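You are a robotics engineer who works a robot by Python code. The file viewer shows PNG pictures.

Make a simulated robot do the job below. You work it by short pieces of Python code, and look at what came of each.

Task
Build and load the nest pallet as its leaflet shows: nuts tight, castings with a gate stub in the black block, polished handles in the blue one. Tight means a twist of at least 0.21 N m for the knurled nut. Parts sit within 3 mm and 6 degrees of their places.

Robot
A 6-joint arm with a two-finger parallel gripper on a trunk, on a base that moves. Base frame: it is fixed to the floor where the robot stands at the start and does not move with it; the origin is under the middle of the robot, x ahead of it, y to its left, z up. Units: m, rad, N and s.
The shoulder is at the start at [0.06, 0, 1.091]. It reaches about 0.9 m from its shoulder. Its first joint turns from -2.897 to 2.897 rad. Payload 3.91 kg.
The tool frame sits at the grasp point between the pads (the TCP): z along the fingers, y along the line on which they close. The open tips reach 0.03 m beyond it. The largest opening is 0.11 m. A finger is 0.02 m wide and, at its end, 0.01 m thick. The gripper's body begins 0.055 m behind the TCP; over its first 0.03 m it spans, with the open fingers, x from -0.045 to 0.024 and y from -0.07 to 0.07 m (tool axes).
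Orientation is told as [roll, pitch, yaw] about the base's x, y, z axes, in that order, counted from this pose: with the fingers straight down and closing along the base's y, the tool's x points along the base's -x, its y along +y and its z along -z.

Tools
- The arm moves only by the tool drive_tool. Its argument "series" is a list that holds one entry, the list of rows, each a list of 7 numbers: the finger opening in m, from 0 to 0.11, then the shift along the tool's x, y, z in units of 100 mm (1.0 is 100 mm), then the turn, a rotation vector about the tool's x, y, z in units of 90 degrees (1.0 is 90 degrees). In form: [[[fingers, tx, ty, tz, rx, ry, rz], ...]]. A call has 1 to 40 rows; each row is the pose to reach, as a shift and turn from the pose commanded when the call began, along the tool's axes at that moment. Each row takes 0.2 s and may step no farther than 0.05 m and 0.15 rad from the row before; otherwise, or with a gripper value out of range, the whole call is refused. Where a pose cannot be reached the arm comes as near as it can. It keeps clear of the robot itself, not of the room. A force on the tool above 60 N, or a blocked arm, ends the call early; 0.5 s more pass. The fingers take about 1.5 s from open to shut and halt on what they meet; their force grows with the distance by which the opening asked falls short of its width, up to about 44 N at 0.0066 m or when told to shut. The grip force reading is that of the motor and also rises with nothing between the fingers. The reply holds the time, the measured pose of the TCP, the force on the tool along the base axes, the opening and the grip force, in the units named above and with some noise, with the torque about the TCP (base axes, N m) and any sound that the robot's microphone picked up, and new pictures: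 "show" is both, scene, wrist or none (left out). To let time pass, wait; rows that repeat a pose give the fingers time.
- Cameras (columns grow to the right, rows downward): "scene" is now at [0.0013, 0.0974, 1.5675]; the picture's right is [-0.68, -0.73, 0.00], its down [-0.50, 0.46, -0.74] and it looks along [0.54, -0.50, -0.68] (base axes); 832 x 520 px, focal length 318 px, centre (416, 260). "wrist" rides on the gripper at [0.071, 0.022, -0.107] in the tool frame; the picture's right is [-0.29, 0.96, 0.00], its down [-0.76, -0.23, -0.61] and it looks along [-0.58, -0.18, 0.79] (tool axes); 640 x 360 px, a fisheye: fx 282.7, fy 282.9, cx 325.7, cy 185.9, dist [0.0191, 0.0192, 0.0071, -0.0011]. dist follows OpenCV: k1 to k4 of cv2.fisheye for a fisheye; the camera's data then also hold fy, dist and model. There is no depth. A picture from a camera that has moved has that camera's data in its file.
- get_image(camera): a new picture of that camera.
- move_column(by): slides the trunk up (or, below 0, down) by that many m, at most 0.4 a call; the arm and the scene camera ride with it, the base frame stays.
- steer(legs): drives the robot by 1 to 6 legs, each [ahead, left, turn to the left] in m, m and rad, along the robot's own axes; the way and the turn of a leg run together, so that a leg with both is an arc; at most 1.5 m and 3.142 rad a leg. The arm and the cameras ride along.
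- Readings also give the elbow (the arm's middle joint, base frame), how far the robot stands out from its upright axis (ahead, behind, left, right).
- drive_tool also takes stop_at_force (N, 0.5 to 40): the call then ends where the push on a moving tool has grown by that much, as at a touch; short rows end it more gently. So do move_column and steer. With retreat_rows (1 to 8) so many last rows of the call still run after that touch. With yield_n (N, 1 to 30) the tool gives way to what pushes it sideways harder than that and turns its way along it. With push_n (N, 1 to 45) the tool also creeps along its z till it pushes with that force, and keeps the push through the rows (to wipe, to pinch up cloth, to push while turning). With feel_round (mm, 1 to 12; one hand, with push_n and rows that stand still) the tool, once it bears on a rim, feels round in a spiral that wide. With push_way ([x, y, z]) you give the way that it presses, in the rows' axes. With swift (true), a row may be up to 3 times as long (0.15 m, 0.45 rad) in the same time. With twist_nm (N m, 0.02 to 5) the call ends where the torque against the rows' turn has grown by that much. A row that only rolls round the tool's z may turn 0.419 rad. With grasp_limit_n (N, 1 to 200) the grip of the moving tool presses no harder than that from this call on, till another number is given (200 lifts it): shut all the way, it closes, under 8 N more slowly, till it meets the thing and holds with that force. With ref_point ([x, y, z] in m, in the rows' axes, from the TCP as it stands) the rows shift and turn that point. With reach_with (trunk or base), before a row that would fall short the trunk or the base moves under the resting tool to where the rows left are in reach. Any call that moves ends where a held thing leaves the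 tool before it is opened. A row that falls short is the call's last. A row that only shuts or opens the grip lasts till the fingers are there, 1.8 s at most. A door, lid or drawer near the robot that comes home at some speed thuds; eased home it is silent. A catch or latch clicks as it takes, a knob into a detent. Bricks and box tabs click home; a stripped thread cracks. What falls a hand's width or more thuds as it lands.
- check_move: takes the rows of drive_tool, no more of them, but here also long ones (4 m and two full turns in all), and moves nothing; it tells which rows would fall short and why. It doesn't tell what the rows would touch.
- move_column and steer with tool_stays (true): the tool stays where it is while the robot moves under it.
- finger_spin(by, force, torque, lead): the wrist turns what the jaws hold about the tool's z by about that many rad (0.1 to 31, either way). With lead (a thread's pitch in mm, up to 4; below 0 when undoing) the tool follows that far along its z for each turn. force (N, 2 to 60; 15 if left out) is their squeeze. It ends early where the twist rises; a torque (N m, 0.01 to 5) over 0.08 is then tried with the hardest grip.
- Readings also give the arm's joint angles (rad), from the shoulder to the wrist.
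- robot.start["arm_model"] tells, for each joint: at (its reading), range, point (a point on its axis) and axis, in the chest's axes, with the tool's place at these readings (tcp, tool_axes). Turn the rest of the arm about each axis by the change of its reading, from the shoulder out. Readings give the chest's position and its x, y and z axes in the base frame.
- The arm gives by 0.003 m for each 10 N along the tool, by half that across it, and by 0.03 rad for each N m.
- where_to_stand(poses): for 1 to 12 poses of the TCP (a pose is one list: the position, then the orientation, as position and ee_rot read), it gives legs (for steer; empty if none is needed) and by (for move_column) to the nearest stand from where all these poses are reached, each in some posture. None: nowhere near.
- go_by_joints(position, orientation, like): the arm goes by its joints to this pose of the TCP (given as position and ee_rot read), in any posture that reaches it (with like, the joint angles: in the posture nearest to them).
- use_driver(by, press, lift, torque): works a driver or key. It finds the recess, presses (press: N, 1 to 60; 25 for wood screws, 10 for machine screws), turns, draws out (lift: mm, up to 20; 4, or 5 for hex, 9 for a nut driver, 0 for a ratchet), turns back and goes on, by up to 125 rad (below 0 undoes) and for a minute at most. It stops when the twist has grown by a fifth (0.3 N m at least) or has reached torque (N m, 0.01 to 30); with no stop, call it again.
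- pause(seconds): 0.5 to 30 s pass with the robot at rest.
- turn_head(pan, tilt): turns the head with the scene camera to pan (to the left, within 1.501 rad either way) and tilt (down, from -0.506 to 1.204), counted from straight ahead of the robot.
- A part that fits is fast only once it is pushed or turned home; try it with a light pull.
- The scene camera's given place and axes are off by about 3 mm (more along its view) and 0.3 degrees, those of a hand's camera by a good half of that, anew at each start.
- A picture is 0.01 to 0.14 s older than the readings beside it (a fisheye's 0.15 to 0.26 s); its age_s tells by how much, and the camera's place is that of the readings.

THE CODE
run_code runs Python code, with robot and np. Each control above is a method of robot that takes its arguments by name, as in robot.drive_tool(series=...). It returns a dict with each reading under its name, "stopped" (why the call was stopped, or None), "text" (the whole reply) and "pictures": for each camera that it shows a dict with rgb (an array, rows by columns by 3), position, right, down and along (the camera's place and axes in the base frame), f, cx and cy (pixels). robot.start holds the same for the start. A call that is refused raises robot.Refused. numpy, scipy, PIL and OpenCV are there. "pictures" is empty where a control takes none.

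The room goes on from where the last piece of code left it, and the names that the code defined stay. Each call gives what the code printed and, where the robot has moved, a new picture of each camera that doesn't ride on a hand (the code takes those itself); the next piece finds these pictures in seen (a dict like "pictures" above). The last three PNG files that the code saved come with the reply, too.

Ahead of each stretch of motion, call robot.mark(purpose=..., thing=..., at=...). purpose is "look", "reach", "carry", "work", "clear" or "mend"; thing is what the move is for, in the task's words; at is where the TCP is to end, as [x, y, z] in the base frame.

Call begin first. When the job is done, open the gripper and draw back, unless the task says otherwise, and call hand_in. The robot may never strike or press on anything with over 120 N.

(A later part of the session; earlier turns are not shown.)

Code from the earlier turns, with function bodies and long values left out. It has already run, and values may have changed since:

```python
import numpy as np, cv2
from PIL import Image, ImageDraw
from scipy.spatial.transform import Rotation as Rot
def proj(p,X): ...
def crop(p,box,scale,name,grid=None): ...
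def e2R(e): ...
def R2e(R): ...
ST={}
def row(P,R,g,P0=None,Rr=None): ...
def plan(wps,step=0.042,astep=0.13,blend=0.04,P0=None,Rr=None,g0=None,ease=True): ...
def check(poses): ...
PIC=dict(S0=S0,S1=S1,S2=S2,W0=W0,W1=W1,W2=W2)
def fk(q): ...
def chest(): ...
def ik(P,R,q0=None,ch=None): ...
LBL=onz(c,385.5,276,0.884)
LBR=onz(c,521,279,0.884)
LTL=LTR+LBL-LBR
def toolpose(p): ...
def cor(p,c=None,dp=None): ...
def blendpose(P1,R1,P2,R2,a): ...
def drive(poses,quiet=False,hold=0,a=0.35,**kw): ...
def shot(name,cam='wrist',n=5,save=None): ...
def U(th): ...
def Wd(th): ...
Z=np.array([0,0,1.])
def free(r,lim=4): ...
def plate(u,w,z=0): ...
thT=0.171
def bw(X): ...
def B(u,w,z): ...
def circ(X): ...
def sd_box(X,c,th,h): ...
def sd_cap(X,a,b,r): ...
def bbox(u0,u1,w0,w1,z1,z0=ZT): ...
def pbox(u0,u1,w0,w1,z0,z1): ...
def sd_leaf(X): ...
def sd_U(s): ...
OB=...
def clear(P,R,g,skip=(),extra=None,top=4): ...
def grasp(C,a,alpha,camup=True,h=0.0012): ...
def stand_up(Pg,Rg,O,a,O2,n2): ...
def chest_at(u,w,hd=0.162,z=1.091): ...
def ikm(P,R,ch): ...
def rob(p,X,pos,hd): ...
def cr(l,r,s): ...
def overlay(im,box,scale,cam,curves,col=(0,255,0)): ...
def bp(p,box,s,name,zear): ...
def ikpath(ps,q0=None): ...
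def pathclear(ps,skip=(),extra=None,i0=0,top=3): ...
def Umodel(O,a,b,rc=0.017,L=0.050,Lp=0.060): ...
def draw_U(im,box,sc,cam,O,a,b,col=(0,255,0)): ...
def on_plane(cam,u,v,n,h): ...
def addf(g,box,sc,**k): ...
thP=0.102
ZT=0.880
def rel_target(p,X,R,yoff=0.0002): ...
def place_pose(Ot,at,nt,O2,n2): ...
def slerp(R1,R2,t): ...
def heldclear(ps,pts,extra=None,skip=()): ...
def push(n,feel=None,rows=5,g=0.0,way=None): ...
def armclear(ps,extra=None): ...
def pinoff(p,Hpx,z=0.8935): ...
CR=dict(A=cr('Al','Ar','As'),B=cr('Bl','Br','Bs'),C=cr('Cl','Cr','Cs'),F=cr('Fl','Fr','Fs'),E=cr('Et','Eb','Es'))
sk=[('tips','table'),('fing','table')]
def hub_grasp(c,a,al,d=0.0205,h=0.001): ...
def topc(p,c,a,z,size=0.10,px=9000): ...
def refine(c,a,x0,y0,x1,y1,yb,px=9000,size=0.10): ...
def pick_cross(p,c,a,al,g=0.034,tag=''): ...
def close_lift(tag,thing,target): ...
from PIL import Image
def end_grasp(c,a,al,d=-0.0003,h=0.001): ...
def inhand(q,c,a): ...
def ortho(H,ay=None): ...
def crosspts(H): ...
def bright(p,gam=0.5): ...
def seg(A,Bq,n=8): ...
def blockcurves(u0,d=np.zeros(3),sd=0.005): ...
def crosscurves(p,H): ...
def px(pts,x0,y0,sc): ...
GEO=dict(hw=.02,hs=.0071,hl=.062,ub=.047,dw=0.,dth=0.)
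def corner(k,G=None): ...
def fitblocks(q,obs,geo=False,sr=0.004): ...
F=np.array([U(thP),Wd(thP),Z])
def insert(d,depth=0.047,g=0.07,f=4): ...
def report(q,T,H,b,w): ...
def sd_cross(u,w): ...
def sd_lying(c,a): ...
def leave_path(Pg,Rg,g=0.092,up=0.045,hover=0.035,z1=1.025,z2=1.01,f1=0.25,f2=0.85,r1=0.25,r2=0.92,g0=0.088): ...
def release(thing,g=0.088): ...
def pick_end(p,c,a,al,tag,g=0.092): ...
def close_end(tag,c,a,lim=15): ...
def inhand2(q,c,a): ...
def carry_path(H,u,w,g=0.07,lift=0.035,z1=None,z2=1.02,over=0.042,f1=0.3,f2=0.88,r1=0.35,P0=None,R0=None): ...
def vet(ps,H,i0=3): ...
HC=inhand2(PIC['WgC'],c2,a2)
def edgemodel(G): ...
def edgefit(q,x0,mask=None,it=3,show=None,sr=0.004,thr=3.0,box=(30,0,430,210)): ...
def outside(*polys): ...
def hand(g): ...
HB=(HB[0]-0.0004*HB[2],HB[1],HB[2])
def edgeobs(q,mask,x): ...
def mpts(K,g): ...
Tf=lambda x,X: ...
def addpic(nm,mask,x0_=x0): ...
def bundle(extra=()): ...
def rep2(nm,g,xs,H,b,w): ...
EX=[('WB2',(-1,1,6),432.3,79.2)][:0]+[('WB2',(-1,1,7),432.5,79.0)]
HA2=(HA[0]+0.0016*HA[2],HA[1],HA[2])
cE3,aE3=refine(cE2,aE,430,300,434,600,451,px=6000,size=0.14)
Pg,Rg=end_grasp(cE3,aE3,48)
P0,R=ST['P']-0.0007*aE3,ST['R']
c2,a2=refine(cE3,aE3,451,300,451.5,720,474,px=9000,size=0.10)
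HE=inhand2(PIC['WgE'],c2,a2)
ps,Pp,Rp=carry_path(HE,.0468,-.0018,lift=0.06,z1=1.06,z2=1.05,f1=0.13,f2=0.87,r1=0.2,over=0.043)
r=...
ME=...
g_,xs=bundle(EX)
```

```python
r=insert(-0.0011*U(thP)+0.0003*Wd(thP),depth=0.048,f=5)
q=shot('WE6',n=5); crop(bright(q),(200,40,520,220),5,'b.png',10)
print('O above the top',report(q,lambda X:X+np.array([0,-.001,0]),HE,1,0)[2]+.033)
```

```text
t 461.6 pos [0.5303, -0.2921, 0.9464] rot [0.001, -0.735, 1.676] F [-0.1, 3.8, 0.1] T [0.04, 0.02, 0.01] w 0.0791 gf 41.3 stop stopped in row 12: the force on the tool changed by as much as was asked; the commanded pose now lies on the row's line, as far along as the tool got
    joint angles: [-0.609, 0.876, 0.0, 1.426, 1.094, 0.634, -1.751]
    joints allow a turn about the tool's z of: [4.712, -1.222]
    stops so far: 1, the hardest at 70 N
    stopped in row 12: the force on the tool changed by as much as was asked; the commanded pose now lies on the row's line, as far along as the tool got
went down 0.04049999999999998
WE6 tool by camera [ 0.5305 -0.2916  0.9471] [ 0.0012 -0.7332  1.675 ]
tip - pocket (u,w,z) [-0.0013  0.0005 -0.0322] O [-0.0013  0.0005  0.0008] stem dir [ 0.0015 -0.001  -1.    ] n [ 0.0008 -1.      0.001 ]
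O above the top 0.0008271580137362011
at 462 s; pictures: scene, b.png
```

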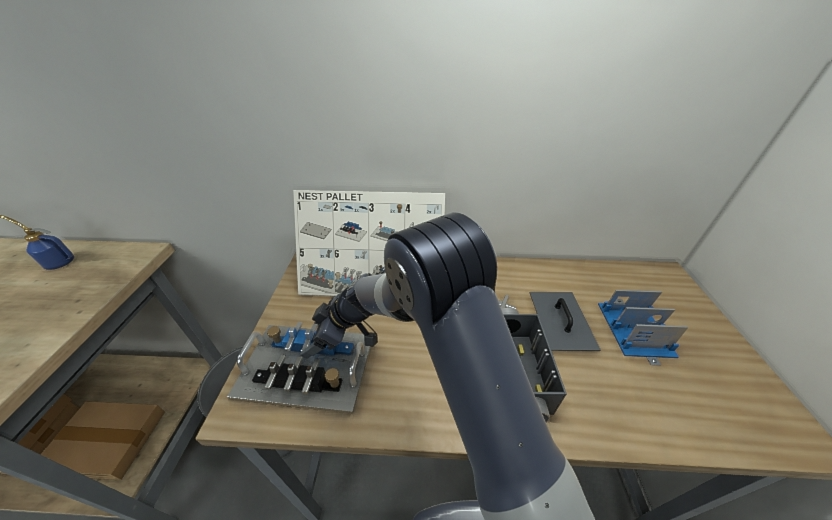

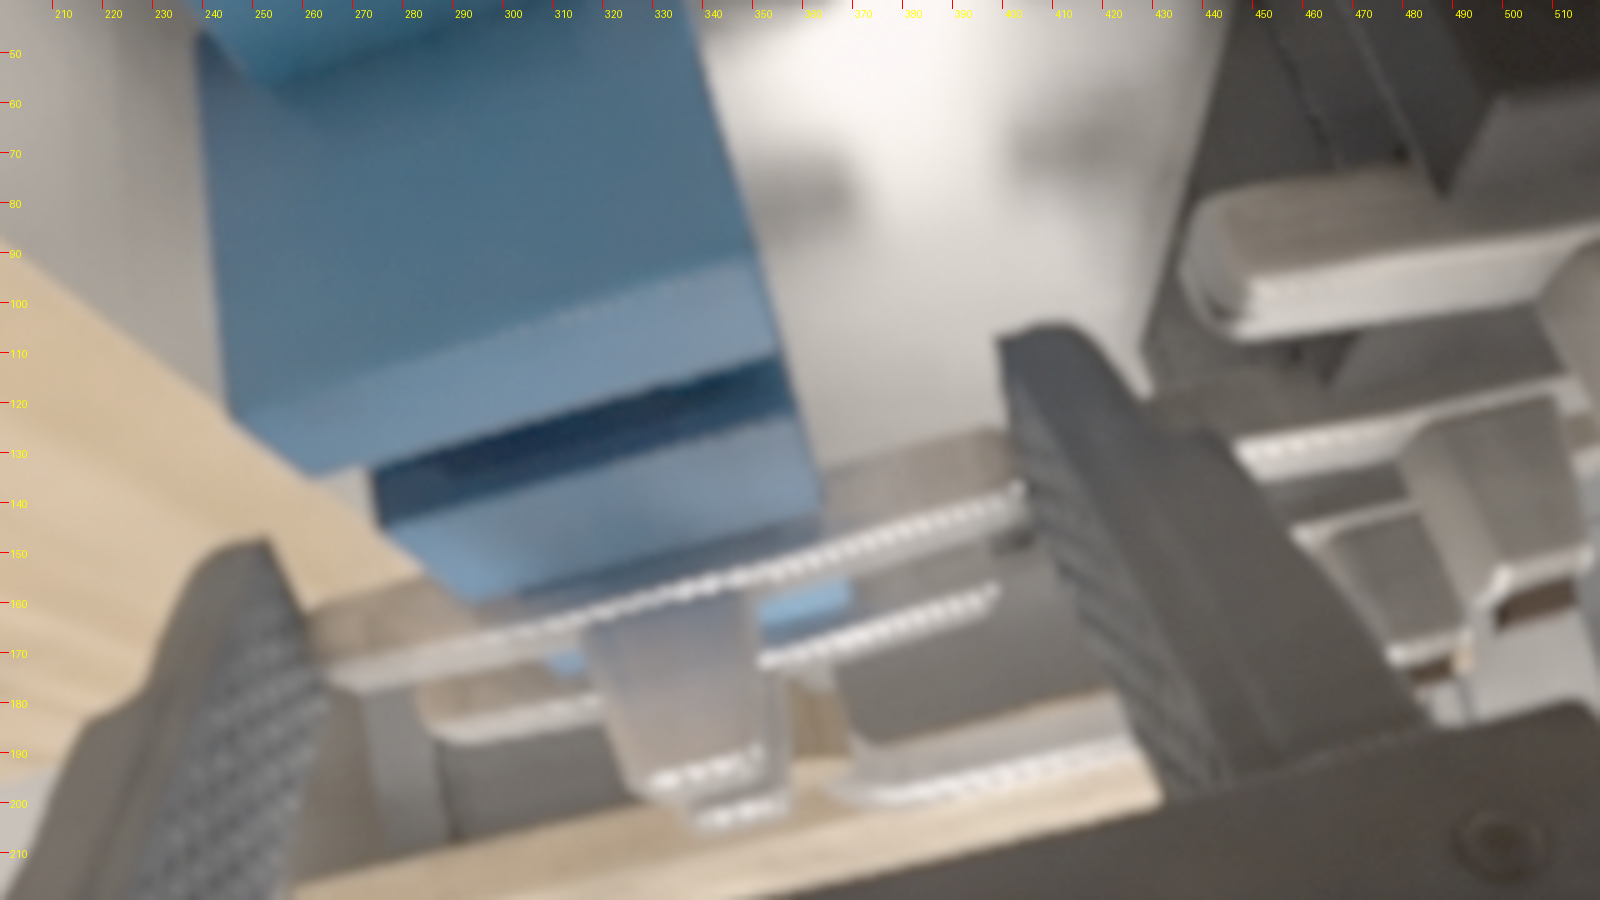

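```python
OB['pE']=sd_cross(.047,0)
c,a=CR['D']; Pg,Rg=end_grasp(c,a,38,d=0.001)
print(clear(Pg,Rg,0.092,skip=sk+['xD'],top=4)); print(bw(LBR),bw(LBL),bw(LTL))
for z1,z2,f2,r1,r2 in ((1.05,1.04,.9,.1,.75),(1.05,1.03,.95,.1,.8),(1.05,1.05,.95,.1,.7)):
    ps=leave_path(Pg,Rg,z1=z1,z2=z2,f1=0.2,f2=f2,r1=r1,r2=r2,g0=0.0836,up=0.04,hover=0.04); print(len(ps)); m=pathclear(ps,i0=3,top=5); e=ikpath(ps); armclear(ps)
r=check(ps)
q_,e_=ik(Pg,Rg,q0=np.array([-0.12,1.25,0.72,-0.56,1.52,-0.95])); c_,C_=chest(); pts=fk(q_)[2]@C_.T+c_
for p_ in pts: print(bw(p_),OB['leaf'](p_[None]))
```

```text
[(0.0131, 'fing', 'stubB'), (0.0145, 'wrist', 'leaf'), (0.0175, 'tips', 'stubB'), (0.0397, 'body', 'stubB')]
[ 0.6585 -0.6762  0.884 ] [ 0.659  -0.2552  0.884 ] [ 0.7992 -0.2527  1.146 ]
17
clear [(0.0076, 'tips', 'stubB', 16), (0.0079, 'tips', 'stubB', 15), (0.0176, 'fing', 'stubB', 16), (0.0188, 'tips', 'stubB', 14), (0.0242, 'fing', 'stubB', 15)]
ik err 0.0 min [-0.61  0.66  0.72 -0.57  0.65 -1.69] max [-0.11  1.19  1.42  1.04  1.58 -0.98] max step 0.13
arm [(0.0348, 'leaf', 16), (0.0456, 'leaf', 15)]
17
clear [(0.0076, 'tips', 'stubB', 16), (0.009, 'tips', 'stubB', 15), (0.0176, 'fing', 'stubB', 16), (0.0216, 'tips', 'stubB', 14), (0.0249, 'fing', 'stubB', 15)]
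ik err 0.0 min [-0.61  0.66  0.72 -0.57  0.65 -1.69] max [-0.09  1.19  1.42  1.04  1.58 -0.98] max step 0.13
arm [(0.0348, 'leaf', 16), (0.0466, 'leaf', 15)]
18
clear [(0.0076, 'tips', 'stubB', 17), (0.0087, 'tips', 'stubB', 16), (0.0176, 'fing', 'stubB', 17), (0.0178, 'tips', 'stubB', 15), (0.0235, 'fing', 'stubB', 16)]
ik err 0.0 min [-0.61  0.66  0.72 -0.57  0.65 -1.69] max [-0.05  1.19  1.42  1.04  1.58 -0.98] max step 0.12
arm [(0.0348, 'leaf', 17), (0.046, 'leaf', 16)]
every row is in reach
[ 0.0612 -0.7947  0.9252] [0.61]
[ 0.0612 -0.7945  1.0908] [0.6418]
[ 0.3958 -0.7554  1.2319] [0.4019]
[ 0.4821 -0.7454  1.1618] [0.2932]
[ 0.6907 -0.7211  1.0715] [0.0742]
[ 0.675  -0.7613  1.0164] [0.0978]
at 462 s; pictures: scene
```

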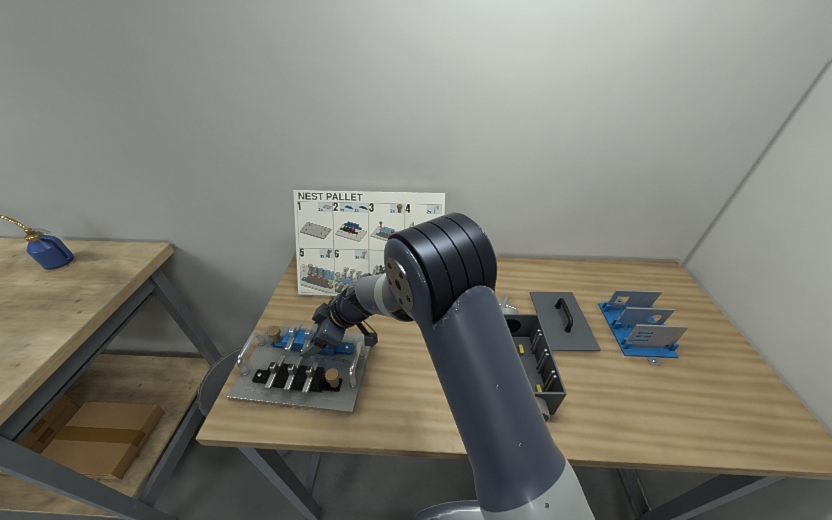

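```python
ps=leave_path(Pg+0.012*U(thT),Rg,z1=1.05,z2=1.04,f1=0.2,f2=0.92,r1=0.1,r2=0.78,g0=0.0836,up=0.04,hover=0.06); print(len(ps)); m=pathclear(ps,i0=3,top=5); e=ikpath(ps); am=armclear(ps)
for P,R,g in ps[:2]: print(P-ST['P'],g,clear(P,R,g,top=3))
if m>0.015 and e<1e-3 and am>0.025:
    release('polished handle',g=0.0836)
    robot.mark(purpose='reach',thing='polished handle',at=list(map(float,Pg)))
    r=drive(ps,hold=1)
    q=shot('WD1',n=5); topc(q,c,a,ZT+0.012,size=0.14,px=6000).save('a.png')
    Image.fromarray(q['rgb']).resize((1280,720),Image.BICUBIC).save('b.png')
    s=shot('SD1','scene',n=5); crop(s,(230,180,570,420),4.5,'c.png',10)
```

```text
17
clear [(0.0244, 'tips', 'stubB', 16), (0.0271, 'tips', 'stubB', 15), (0.0313, 'wrist', 'leaf', 16), (0.0379, 'tips', 'stubB', 14), (0.0432, 'wrist', 'leaf', 15)]
ik err 0.0 min [-0.61  0.67  0.63 -0.58  0.65 -1.69] max [-0.1   1.21  1.42  1.04  1.64 -1.03] max step 0.13
arm [(0.0338, 'leaf', 16), (0.0442, 'leaf', 15)]
[ 0.     -0.      0.0216] 0.0836 [(0.0061, 'tips', 'pE'), (0.0064, 'tips', 'pC'), (0.0193, 'tips', 'pF')]
[ 0.0092 -0.0149  0.0512] 0.08508085601085 [(0.0346, 'tips', 'pF'), (0.035, 'tips', 'pE'), (0.0402, 'tips', 'pC')]
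opened 0.0832 [1.0, -0.1, 0.2]
t 466.5 pos [0.7893, -0.7162, 0.9711] rot [-0.005, 0.662, 1.366] F [0.3, 0.8, 0.5] T [0.0, -0.03, 0.0] w 0.0916 gf 0.0 stop None
    joint angles: [-0.115, 1.192, 0.0, 0.649, -0.576, 1.632, -1.019]
    joints allow a turn about the tool's z of: [4.014, -1.92]
    stops so far: 1, the hardest at 70 N
WD1 tool by camera [ 0.7894 -0.7166  0.9724] [-0.0067  0.6616  1.3632]
at 466 s; pictures: scene, a.png, b.png, c.png
```

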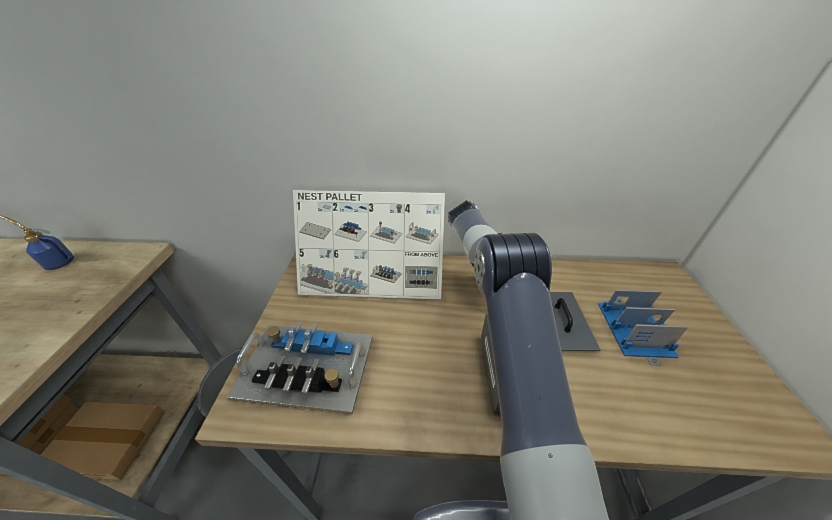

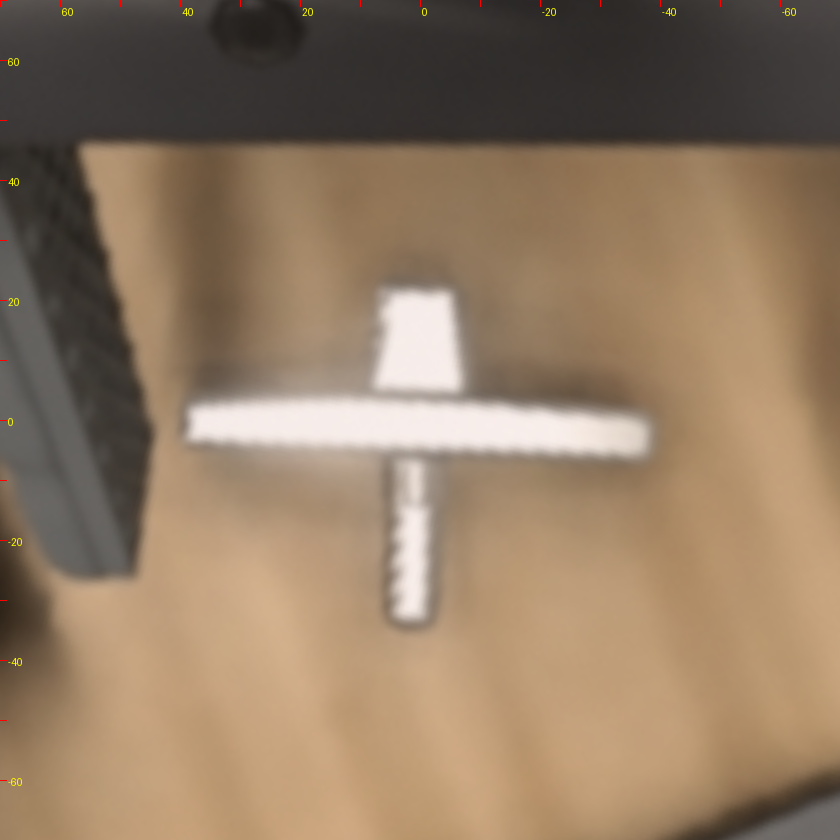

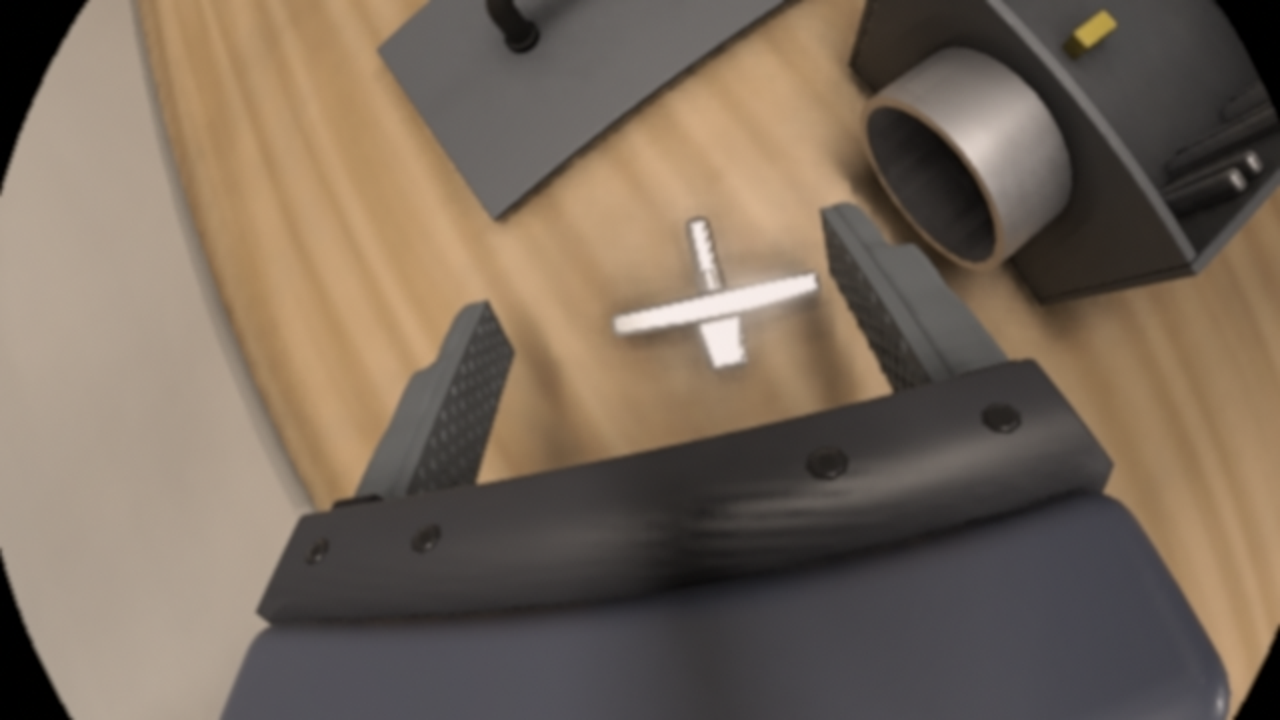

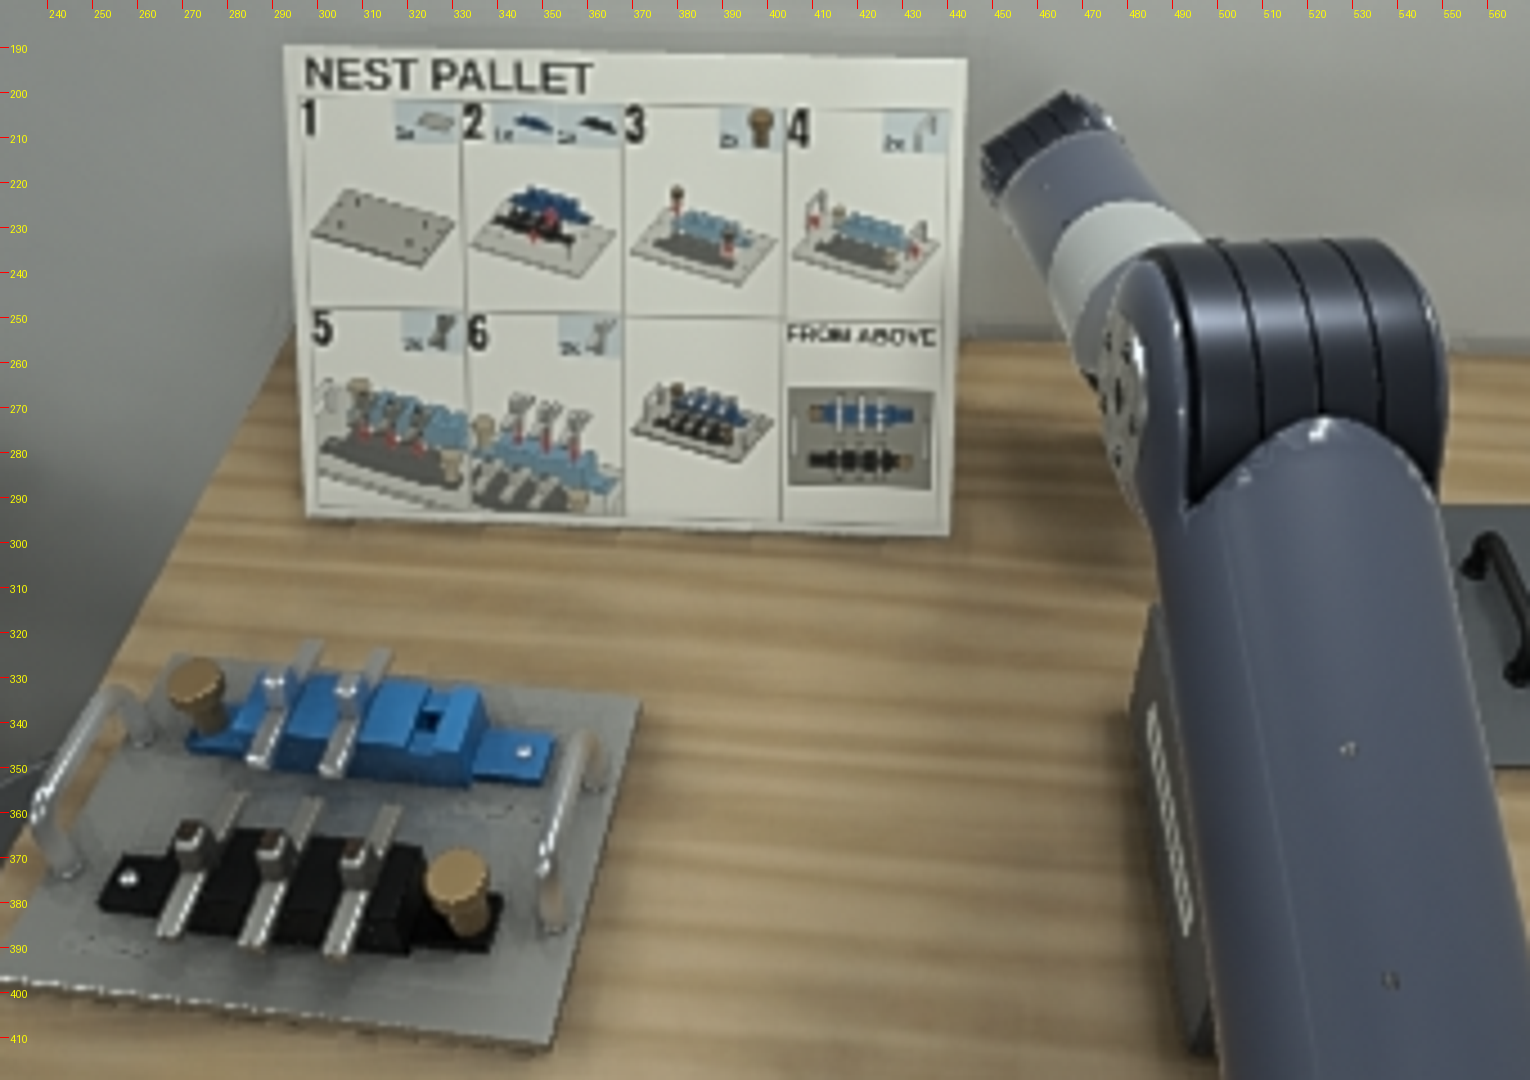

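```python
q=PIC['WD1']; qc=cor(q)
cD,aD=refine(c,a,420,300,411,610,455,px=6000,size=0.14); CR['D']=(cD,aD); OB['xD']=sd_lying(cD,aD)
Gd=np.array([[u,w,z] for u in np.arange(.53,.60,.002) for w in np.arange(-.89,-.79,.002) for z in np.arange(.88,.98,.002)])
X=B(0,0,0)+Gd@np.array([U(thT),Wd(thT),Z]); sdv=OB['stubB'](X); S=Gd[sdv<0.0005]; print(S.min(0),S.max(0))
Xs=X[(np.abs(sdv)<0.0008)&(Gd[:,0]>S[:,0].max()-0.001)]
box=(400,0,640,180); sc=5; im=crop(q,box,sc,'a.png',10); d=ImageDraw.Draw(im)
for p_ in proj(qc,Xs): x_,y_=(p_-np.array(box[:2])+.5)*sc; d.ellipse([x_-1,y_-1,x_+1,y_+1],fill=(0,255,0))
im.save('a.png')
Pg,Rg=end_grasp(cD,aD,38,d=0.001)
for h in (.05,.04,.03,.02,.01,0): print(h,clear(Pg+h*Z,Rg,0.09,skip=sk+['xD'],top=3))
```

```text
[ 0.53 -0.87  0.9 ] [ 0.576 -0.81   0.96 ]
0.05 [(0.0095, 'tips', 'stubB'), (0.0238, 'fing', 'stubB'), (0.035, 'wrist', 'leaf')]
0.04 [(0.0075, 'tips', 'stubB'), (0.018, 'fing', 'stubB'), (0.0305, 'wrist', 'leaf')]
0.03 [(0.0081, 'tips', 'stubB'), (0.0137, 'fing', 'stubB'), (0.0259, 'wrist', 'leaf')]
0.02 [(0.0107, 'tips', 'stubB'), (0.0114, 'fing', 'stubB'), (0.0213, 'wrist', 'leaf')]
0.01 [(0.0113, 'fing', 'stubB'), (0.014, 'tips', 'stubB'), (0.0168, 'wrist', 'leaf')]
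0 [(0.0125, 'wrist', 'leaf'), (0.0136, 'fing', 'stubB'), (0.0179, 'tips', 'stubB')]
at 466 s; pictures: a.png
```

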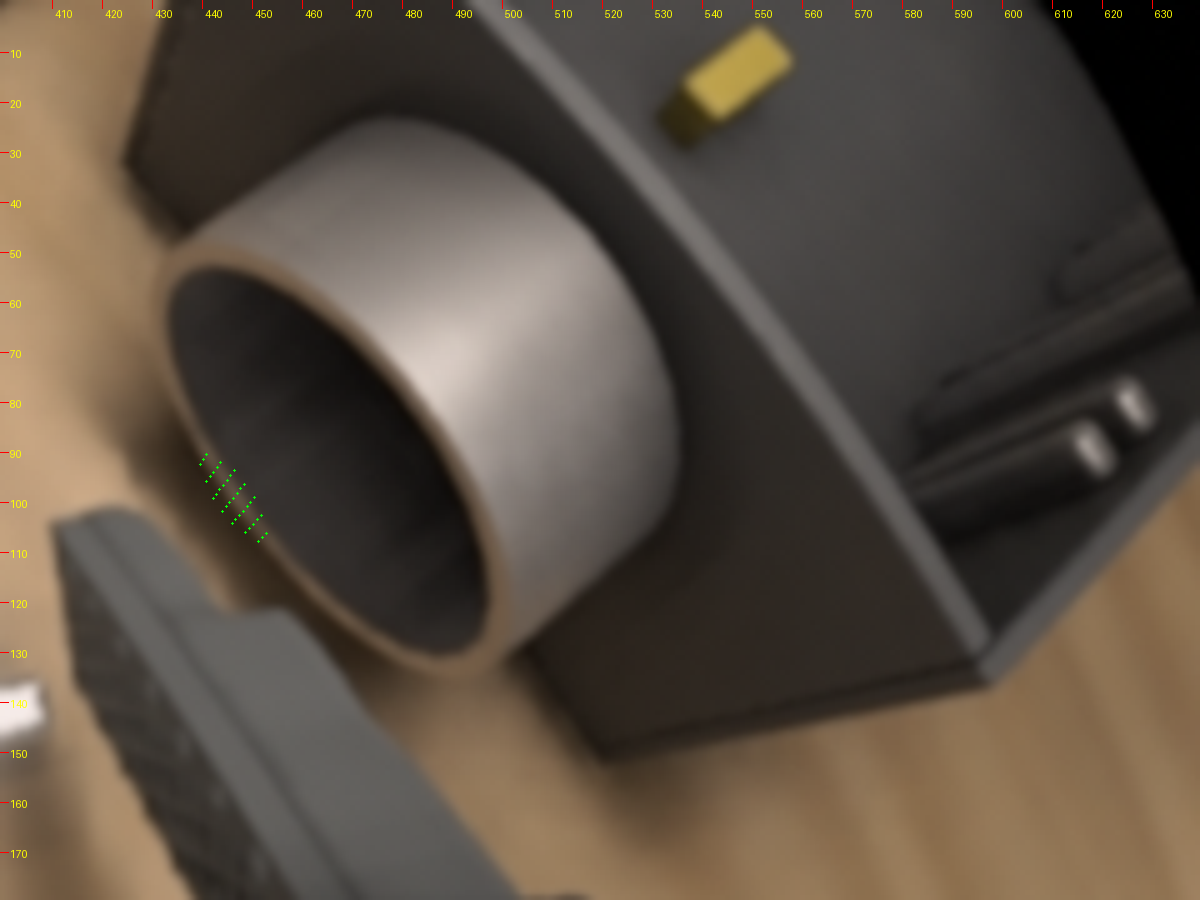

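```python
Pt=rel_target(PIC['WD1'],Pg,Rg); print(Pt-ST['P'])
ps=plan([(Pt+0.035*Z+0.007*U(thT),Rg,0.091),(Pt+0.02*Z+0.003*U(thT),Rg,0.091),(Pt+0.011*Z,Rg,0.091)],step=0.013,blend=0.008,ease=False)
pathclear(ps,skip=['xD','table'])
r=drive(ps,quiet=True); assert free(r),r['text']
r=drive([(Pt+(0.011-0.003*i)*Z,Rg,0.092-0.003*min(i,2)) for i in range(1,7)],stop_at_force=3)
q=shot('WtD',n=3); topc(q,cD,aD,ZT+0.012,size=0.14,px=6000).save('a.png')
print(Pg)
```

```text
[-0.0115 -0.0017 -0.0624]
clear [(0.0122, 'fing', 'stubB', 4), (0.0144, 'tips', 'stubB', 2), (0.0144, 'tips', 'stubB', 3)]
t 469.5 pos [0.7783, -0.7183, 0.911] rot [-0.001, 0.666, 1.344] F [0.7, -0.4, -0.4] T [-0.02, 0.0, 0.04] w 0.0857 gf 0.0 stop stopped in row 6: the force on the tool changed by as much as was asked; the commanded pose now lies on the row's line, as far along as the tool got
    joint angles: [-0.117, 1.26, 0.0, 0.71, -0.567, 1.541, -0.93]
    joints allow a turn about the tool's z of: [3.84, -1.92]
    stops so far: 1, the hardest at 70 N
    stopped in row 6: the force on the tool changed by as much as was asked; the commanded pose now lies on the row's line, as far along as the tool got
WtD tool by camera [ 0.7793 -0.7173  0.9097] [-0.0037  0.6664  1.3407]
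[ 0.7777 -0.7182  0.91  ]
at 470 s; pictures: scene, a.png
```

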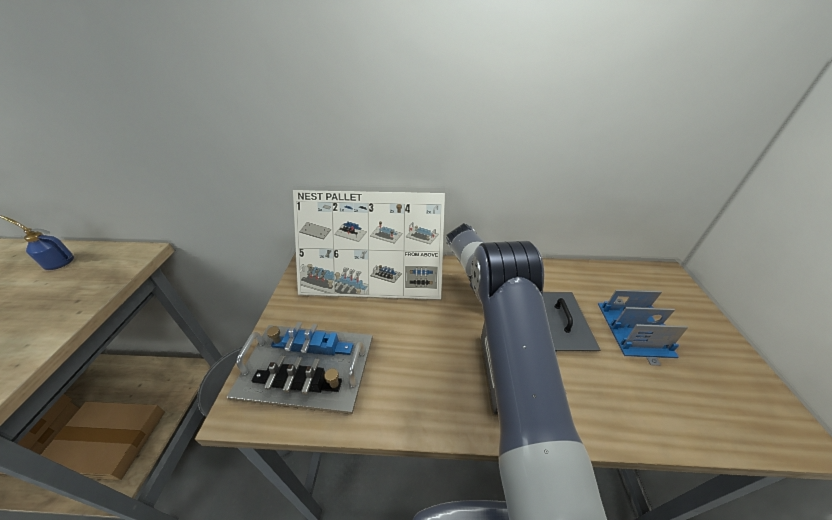

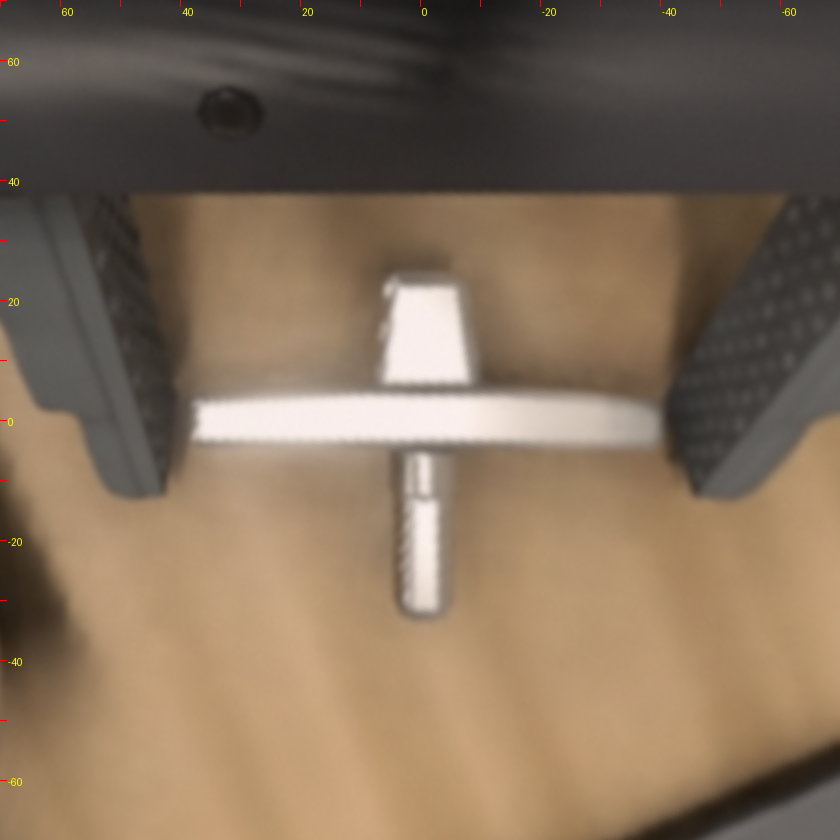

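```python
r,q=close_end('D',cD,aD)
assert 0.078<r['grip_width']<0.082
```

```text
t 470.7 pos [0.7781, -0.7182, 0.9114] rot [-0.001, 0.665, 1.344] F [0.0, 0.0, 0.6] T [0.02, -0.03, 0.01] w 0.0799 gf 11.6 stop None
    mean force: [-0.36, 0.32, 0.13]
    joint angles: [-0.117, 1.26, 0.0, 0.71, -0.569, 1.543, -0.93]
    joints allow a turn about the tool's z of: [3.84, -1.92]
    stops so far: 1, the hardest at 70 N
WgD tool by camera [ 0.7792 -0.7173  0.91  ] [-0.0026  0.6681  1.3415]
at 471 s; pictures: scene, b.png
```

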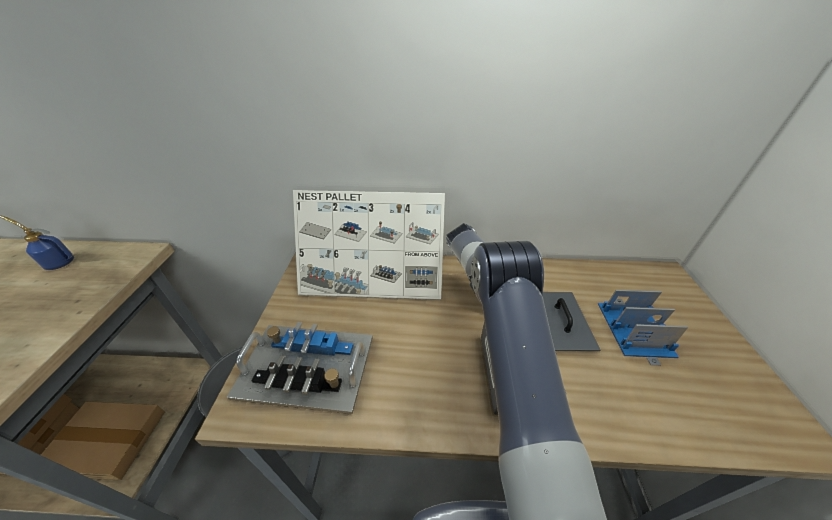

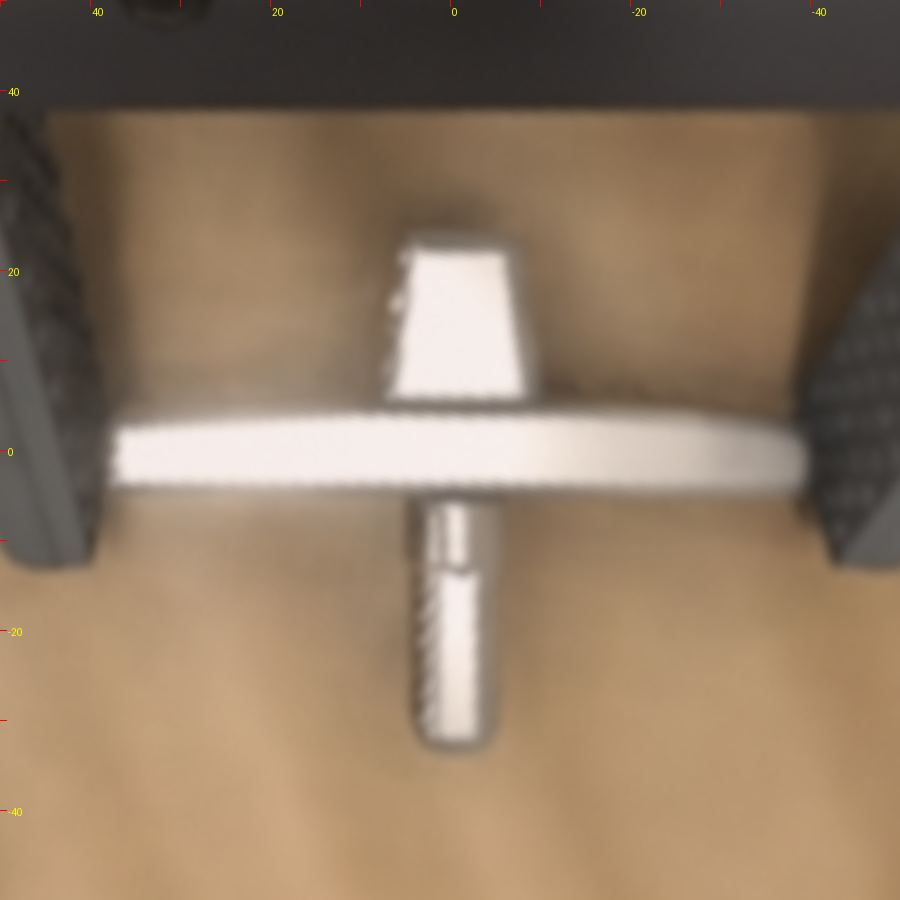

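```python
c2,a2=refine(cD,aD,459.5,300,457.5,730,492,px=9000,size=0.10)
HD=inhand2(PIC['WgD'],c2,a2); HD=(HD[0]-0.0003*HD[2],HD[1],HD[2]); print(HD); del OB['xD']
Pp,Rp=place_pose(*HD,plate(.0468,-.0412,.037),-Wd(thP)); print(clear(Pp-0.0015*Z,Rp,0.084,top=5))
P0,R0=ST['P'].copy(),ST['R']; Pa=Pp+0.043*Z; g=0.07
P1=P0+0.05*Z+0.004*U(thT); Pm=P0+(Pa-P0)*0.10; Pm[2]=1.03; Pn=P0+(Pa-P0)*0.88; Pn[2]=1.035
ps=[(P0,R0,g),(P0+0.004*Z,R0,g)]+plan([(P1,R0,g),(Pm,slerp(R0,Rp,0.25),g),(Pn,Rp,g),(Pa,Rp,g)],step=0.04,astep=0.13,blend=0.03,P0=P0+0.004*Z,Rr=R0,g0=g)
if vet(ps,HD,i0=2):
    robot.mark(purpose='carry',thing='polished handle',at=list(map(float,Pp)))
    r=drive(ps,hold=2,grasp_limit_n=40)
    q=shot('WD2',n=6); qc=cor(q); box=(200,0,600,210); sc=4
    im=crop(bright(q),box,sc,'b.png',10)
    overlay(im,box,sc,qc,[seg(corner(a_),corner(b_)) for a_,b_ in edgemodel(GEO)]); overlay(im,box,sc,qc,crosscurves(q,HD),(255,0,0)); im.save('b.png')
```

```text
bench by touch 0.8799388111735755
(array([-0.0052,  0.0003,  0.0269]), array([0.785 , 0.005 , 0.6195]), array([ 0.6195, -0.002 , -0.785 ]))
[(0.0021, 'tips', 'pF'), (0.0059, 'body', 'UR'), (0.0169, 'fing', 'pF'), (0.018, 'fing', 'black'), (0.0201, 'fing', 'UR')]
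19 rows
clear [(0.0157, 'tips', 'stubB', 2), (0.0185, 'fing', 'stubB', 2), (0.0187, 'tips', 'stubB', 3)]
held [(0.0095, 'blue', 16), (0.0186, 'blue', 15), (0.0254, 'table', 0), (0.0275, 'stubB', 1)]
ik err 0.0 min [-0.5   0.66  0.69 -0.57  0.74 -2.06] max [-0.09  1.26  1.57  1.36  1.6  -0.93] max step 0.22
arm [(0.0192, 'leaf', 0), (0.0206, 'leaf', 1)]
at 471 s; pictures: none, as the robot has not moved
```

```python
armclear(ps[2:]); pathclear(ps,skip=['stubB','table'],top=4)
robot.mark(purpose='carry',thing='polished handle',at=list(map(float,Pp)))
r=drive(ps,hold=2,grasp_limit_n=40)
q=shot('WD2',n=6); qc=cor(q); box=(200,0,600,210); sc=4
im=crop(bright(q),box,sc,'b.png',10)
overlay(im,box,sc,qc,[seg(corner(a_),corner(b_)) for a_,b_ in edgemodel(GEO)]); overlay(im,box,sc,qc,crosscurves(q,HD),(255,0,0)); im.save('b.png')
```

```text
arm [(0.0273, 'leaf', 0), (0.0457, 'leaf', 1)]
clear [(0.0125, 'wrist', 'leaf', 0), (0.0142, 'wrist', 'leaf', 1), (0.0223, 'wrist', 'leaf', 2), (0.0261, 'tips', 'pF', 18)]
t 475.1 pos [0.5354, -0.3327, 0.9857] rot [-0.009, -0.901, 1.671] F [-0.2, -0.4, -1.0] T [-0.05, -0.01, -0.03] w 0.0789 gf 41.7 stop None
    mean force: [-0.08, -0.17, -1.19]
    joint angles: [-0.501, 0.782, 0.0, 1.573, 1.37, 0.735, -2.065]
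    joints allow a turn about the tool's z of: [5.061, -0.873]
    stops so far: 1, the hardest at 70 N
WD2 tool by camera [ 0.5355 -0.3313  0.9844] [ 1.5681 -0.2298  0.0934]
at 475 s; pictures: scene, b.png
```

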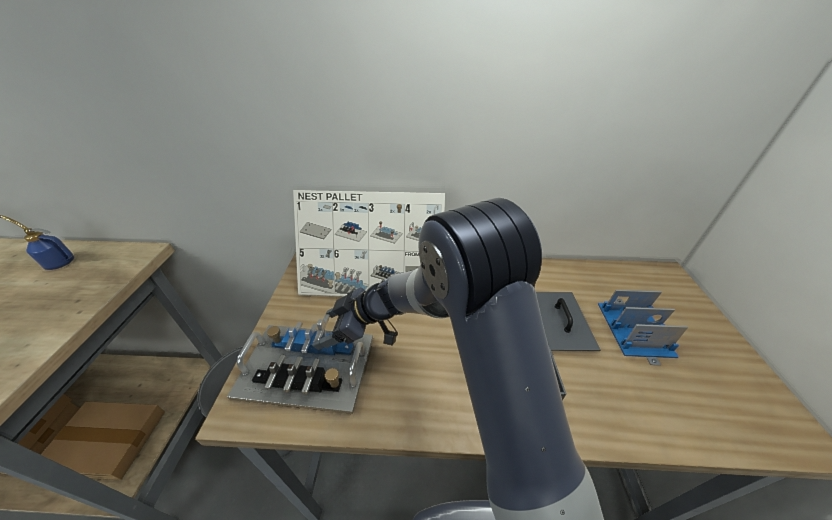

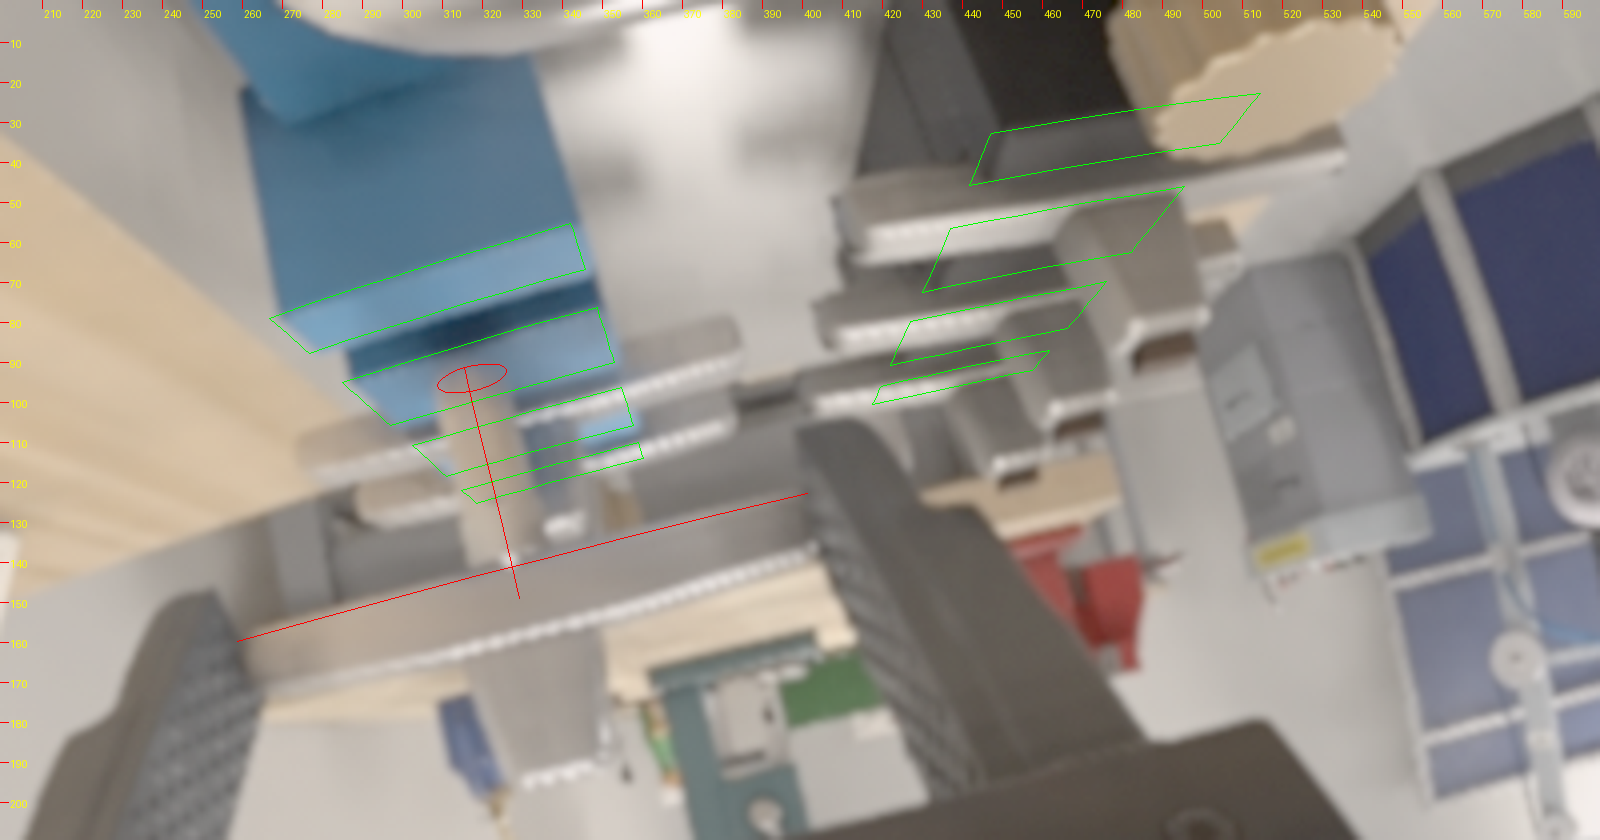

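```python
print(Rot.from_matrix(toolpose(PIC['WD2'])[1].T@ST['mR']).magnitude(),Rot.from_matrix(Rp.T@ST['mR']).magnitude(),Rot.from_matrix(Rp.T@ST['R']).magnitude())
MD=outside([(380,0),(640,0),(640,360),(380,360)],[(305,86),(332,83),(342,145),(314,150)],[(270,110),(390,78),(390,150),(270,160)])
addpic('WD2',MD,np.array([-.001,0,0,0,0,0])); g_,xs=bundle(EX)
for nm,H,b,w in (('WA7',HA2,-1,.04),('WB5',HB,1,.04),('WE5',HE,1,0),('WD2',HD,1,-.04)): rep2(nm,g_,xs,H,b,w)
print('commanded',ps[-1][0],'est',ST['P'])
q=PIC['WD2']; box=(240,30,480,150); sc=6; im=crop(bright(q),box,sc,'b.png',10)
overlay(im,box,sc,cor(q),[Tf(xs['WD2'],seg(corner(a_),corner(b_))) for a_,b_ in edgemodel(GEO)]).save('b.png')
```

```text
1.4794312568355563 1.475969467384171 0.5165893135844598
{'hw': np.float64(0.01969), 'hs': np.float64(0.00713), 'hl': np.float64(0.06175), 'ub': np.float64(0.04672), 'dw': np.float64(-0.00067), 'pitch': np.float64(0.03999), 'bias': np.float64(-0.4038), 'rise': np.float64(0.0)} common [-0.0003 -0.0011  0.0005 -0.0002 -0.002   0.0012] rms 0.3739405641007799
WA7 shift [-0.0002 -0.0009  0.001 ] tip [-0.0001 -0.0002 -0.0336] O [ 0.     -0.0002 -0.0006]
WB5 shift [ 0.     -0.0006  0.0008] tip [ 0.0012  0.001  -0.0344] O [ 0.0011  0.0009 -0.0014]
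WE5 shift [ 0.0001 -0.0005  0.0017] tip [ 0.0017 -0.0004  0.0065] O [ 0.0016 -0.0002  0.0395]
WD2 shift [-0.0014 -0.001   0.001 ] tip [0.0013 0.0028 0.0063] O [0.0014 0.0028 0.0393]
commanded [ 0.5361 -0.3338  0.9864] est [ 0.5359 -0.3334  0.9862]
at 475 s; pictures: b.png
```

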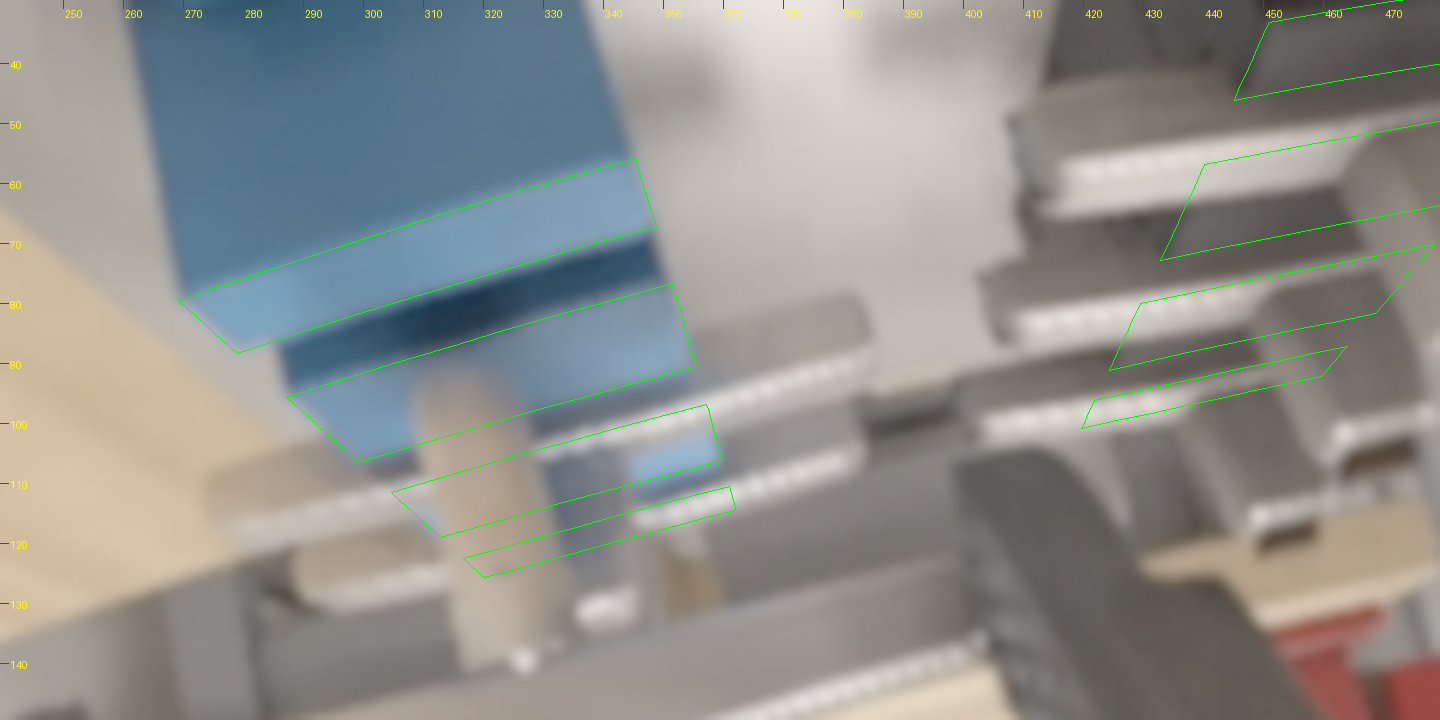

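```python
R0=np.diag([-1.,1,-1])
ST['mR']=e2R(ST['r']['ee_rot']); ST['R']=blendpose(Pp,Rp,Pp,ST['mR'],0.35)[1]
print(Rot.from_matrix(toolpose(PIC['WD2'])[1].T@ST['mR']).magnitude(),Rot.from_matrix(Rp.T@ST['mR']).magnitude(),R2e(ST['R']))
print('rows',np.round([row(ST['P']-0.01*Z,ST['R'],0.07)],4), ST['R'].T@(-0.1*Z))
print(F@ST['mR']@HD[1],F@ST['mR']@HD[2])
print(clear(ST['P']-0.041*Z-0.0015*Wd(thP),ST['R'],0.084,top=4))
```

```text
0.002681383385013559 0.007050764395805837 [-0.0084 -0.9021  1.675 ]
rows [[0.07   0.0785 0.0005 0.062  0.     0.     0.    ]] [0.0785 0.0005 0.062 ]
[ 0.0006 -0.0017 -1.    ] [-0.0068 -1.      0.0017]
[(0.0019, 'tips', 'pF'), (0.0089, 'body', 'UR'), (0.0191, 'fing', 'black'), (0.0196, 'fing', 'pF')]
at 475 s; pictures: none, as the robot has not moved
```

```python
P0=ST['P']-0.0012*U(thP)-0.0008*Wd(thP); R=ST['R']
r=drive([(P0-h*Z,R,0.07) for h in (0.003,0.006,0.009)],stop_at_force=4,hold=1)
q=shot('WD3',n=6)
MD3=outside([(380,0),(640,0),(640,360),(380,360)],[(305,86),(332,83),(342,145),(314,150)],[(270,118),(390,86),(390,150),(270,160)])
addpic('WD3',MD3,np.array([-.001,0,0,0,0,0])); g_,xs=bundle(EX); rep2('WD3',g_,xs,HD,1,-.04)
box=(240,30,480,150); sc=6; im=crop(bright(q),box,sc,'b.png',10)
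overlay(im,box,sc,cor(q),[Tf(xs['WD3'],seg(corner(a_),corner(b_))) for a_,b_ in edgemodel(GEO)]).save('b.png')
```

```text
t 476.1 pos [0.5352, -0.3333, 0.9759] rot [-0.009, -0.903, 1.671] F [0.4, 0.5, -1.2] T [-0.01, -0.01, 0.0] w 0.0789 gf 41.5 stop None
    joint angles: [-0.501, 0.799, 0.0, 1.574, 1.393, 0.731, -2.096]
    joints allow a turn about the tool's z of: [5.061, -0.873]
    stops so far: 1, the hardest at 70 N
WD3 tool by camera [ 0.5361 -0.3327  0.9759] [-0.0096 -0.903   1.6712]
{'hw': np.float64(0.0197), 'hs': np.float64(0.00714), 'hl': np.float64(0.06175), 'ub': np.float64(0.04673), 'dw': np.float64(-0.00067), 'pitch': np.float64(0.03998), 'bias': np.float64(-0.41214), 'rise': np.float64(0.0)} common [-0.0003 -0.0011  0.0005  0.     -0.002   0.0012] rms 0.37331249152581664
WD3 shift [-0.0008 -0.0017  0.0004] tip [ 0.0013  0.0021 -0.0015] O [0.0013 0.0021 0.0315]
at 476 s; pictures: scene, b.png
```

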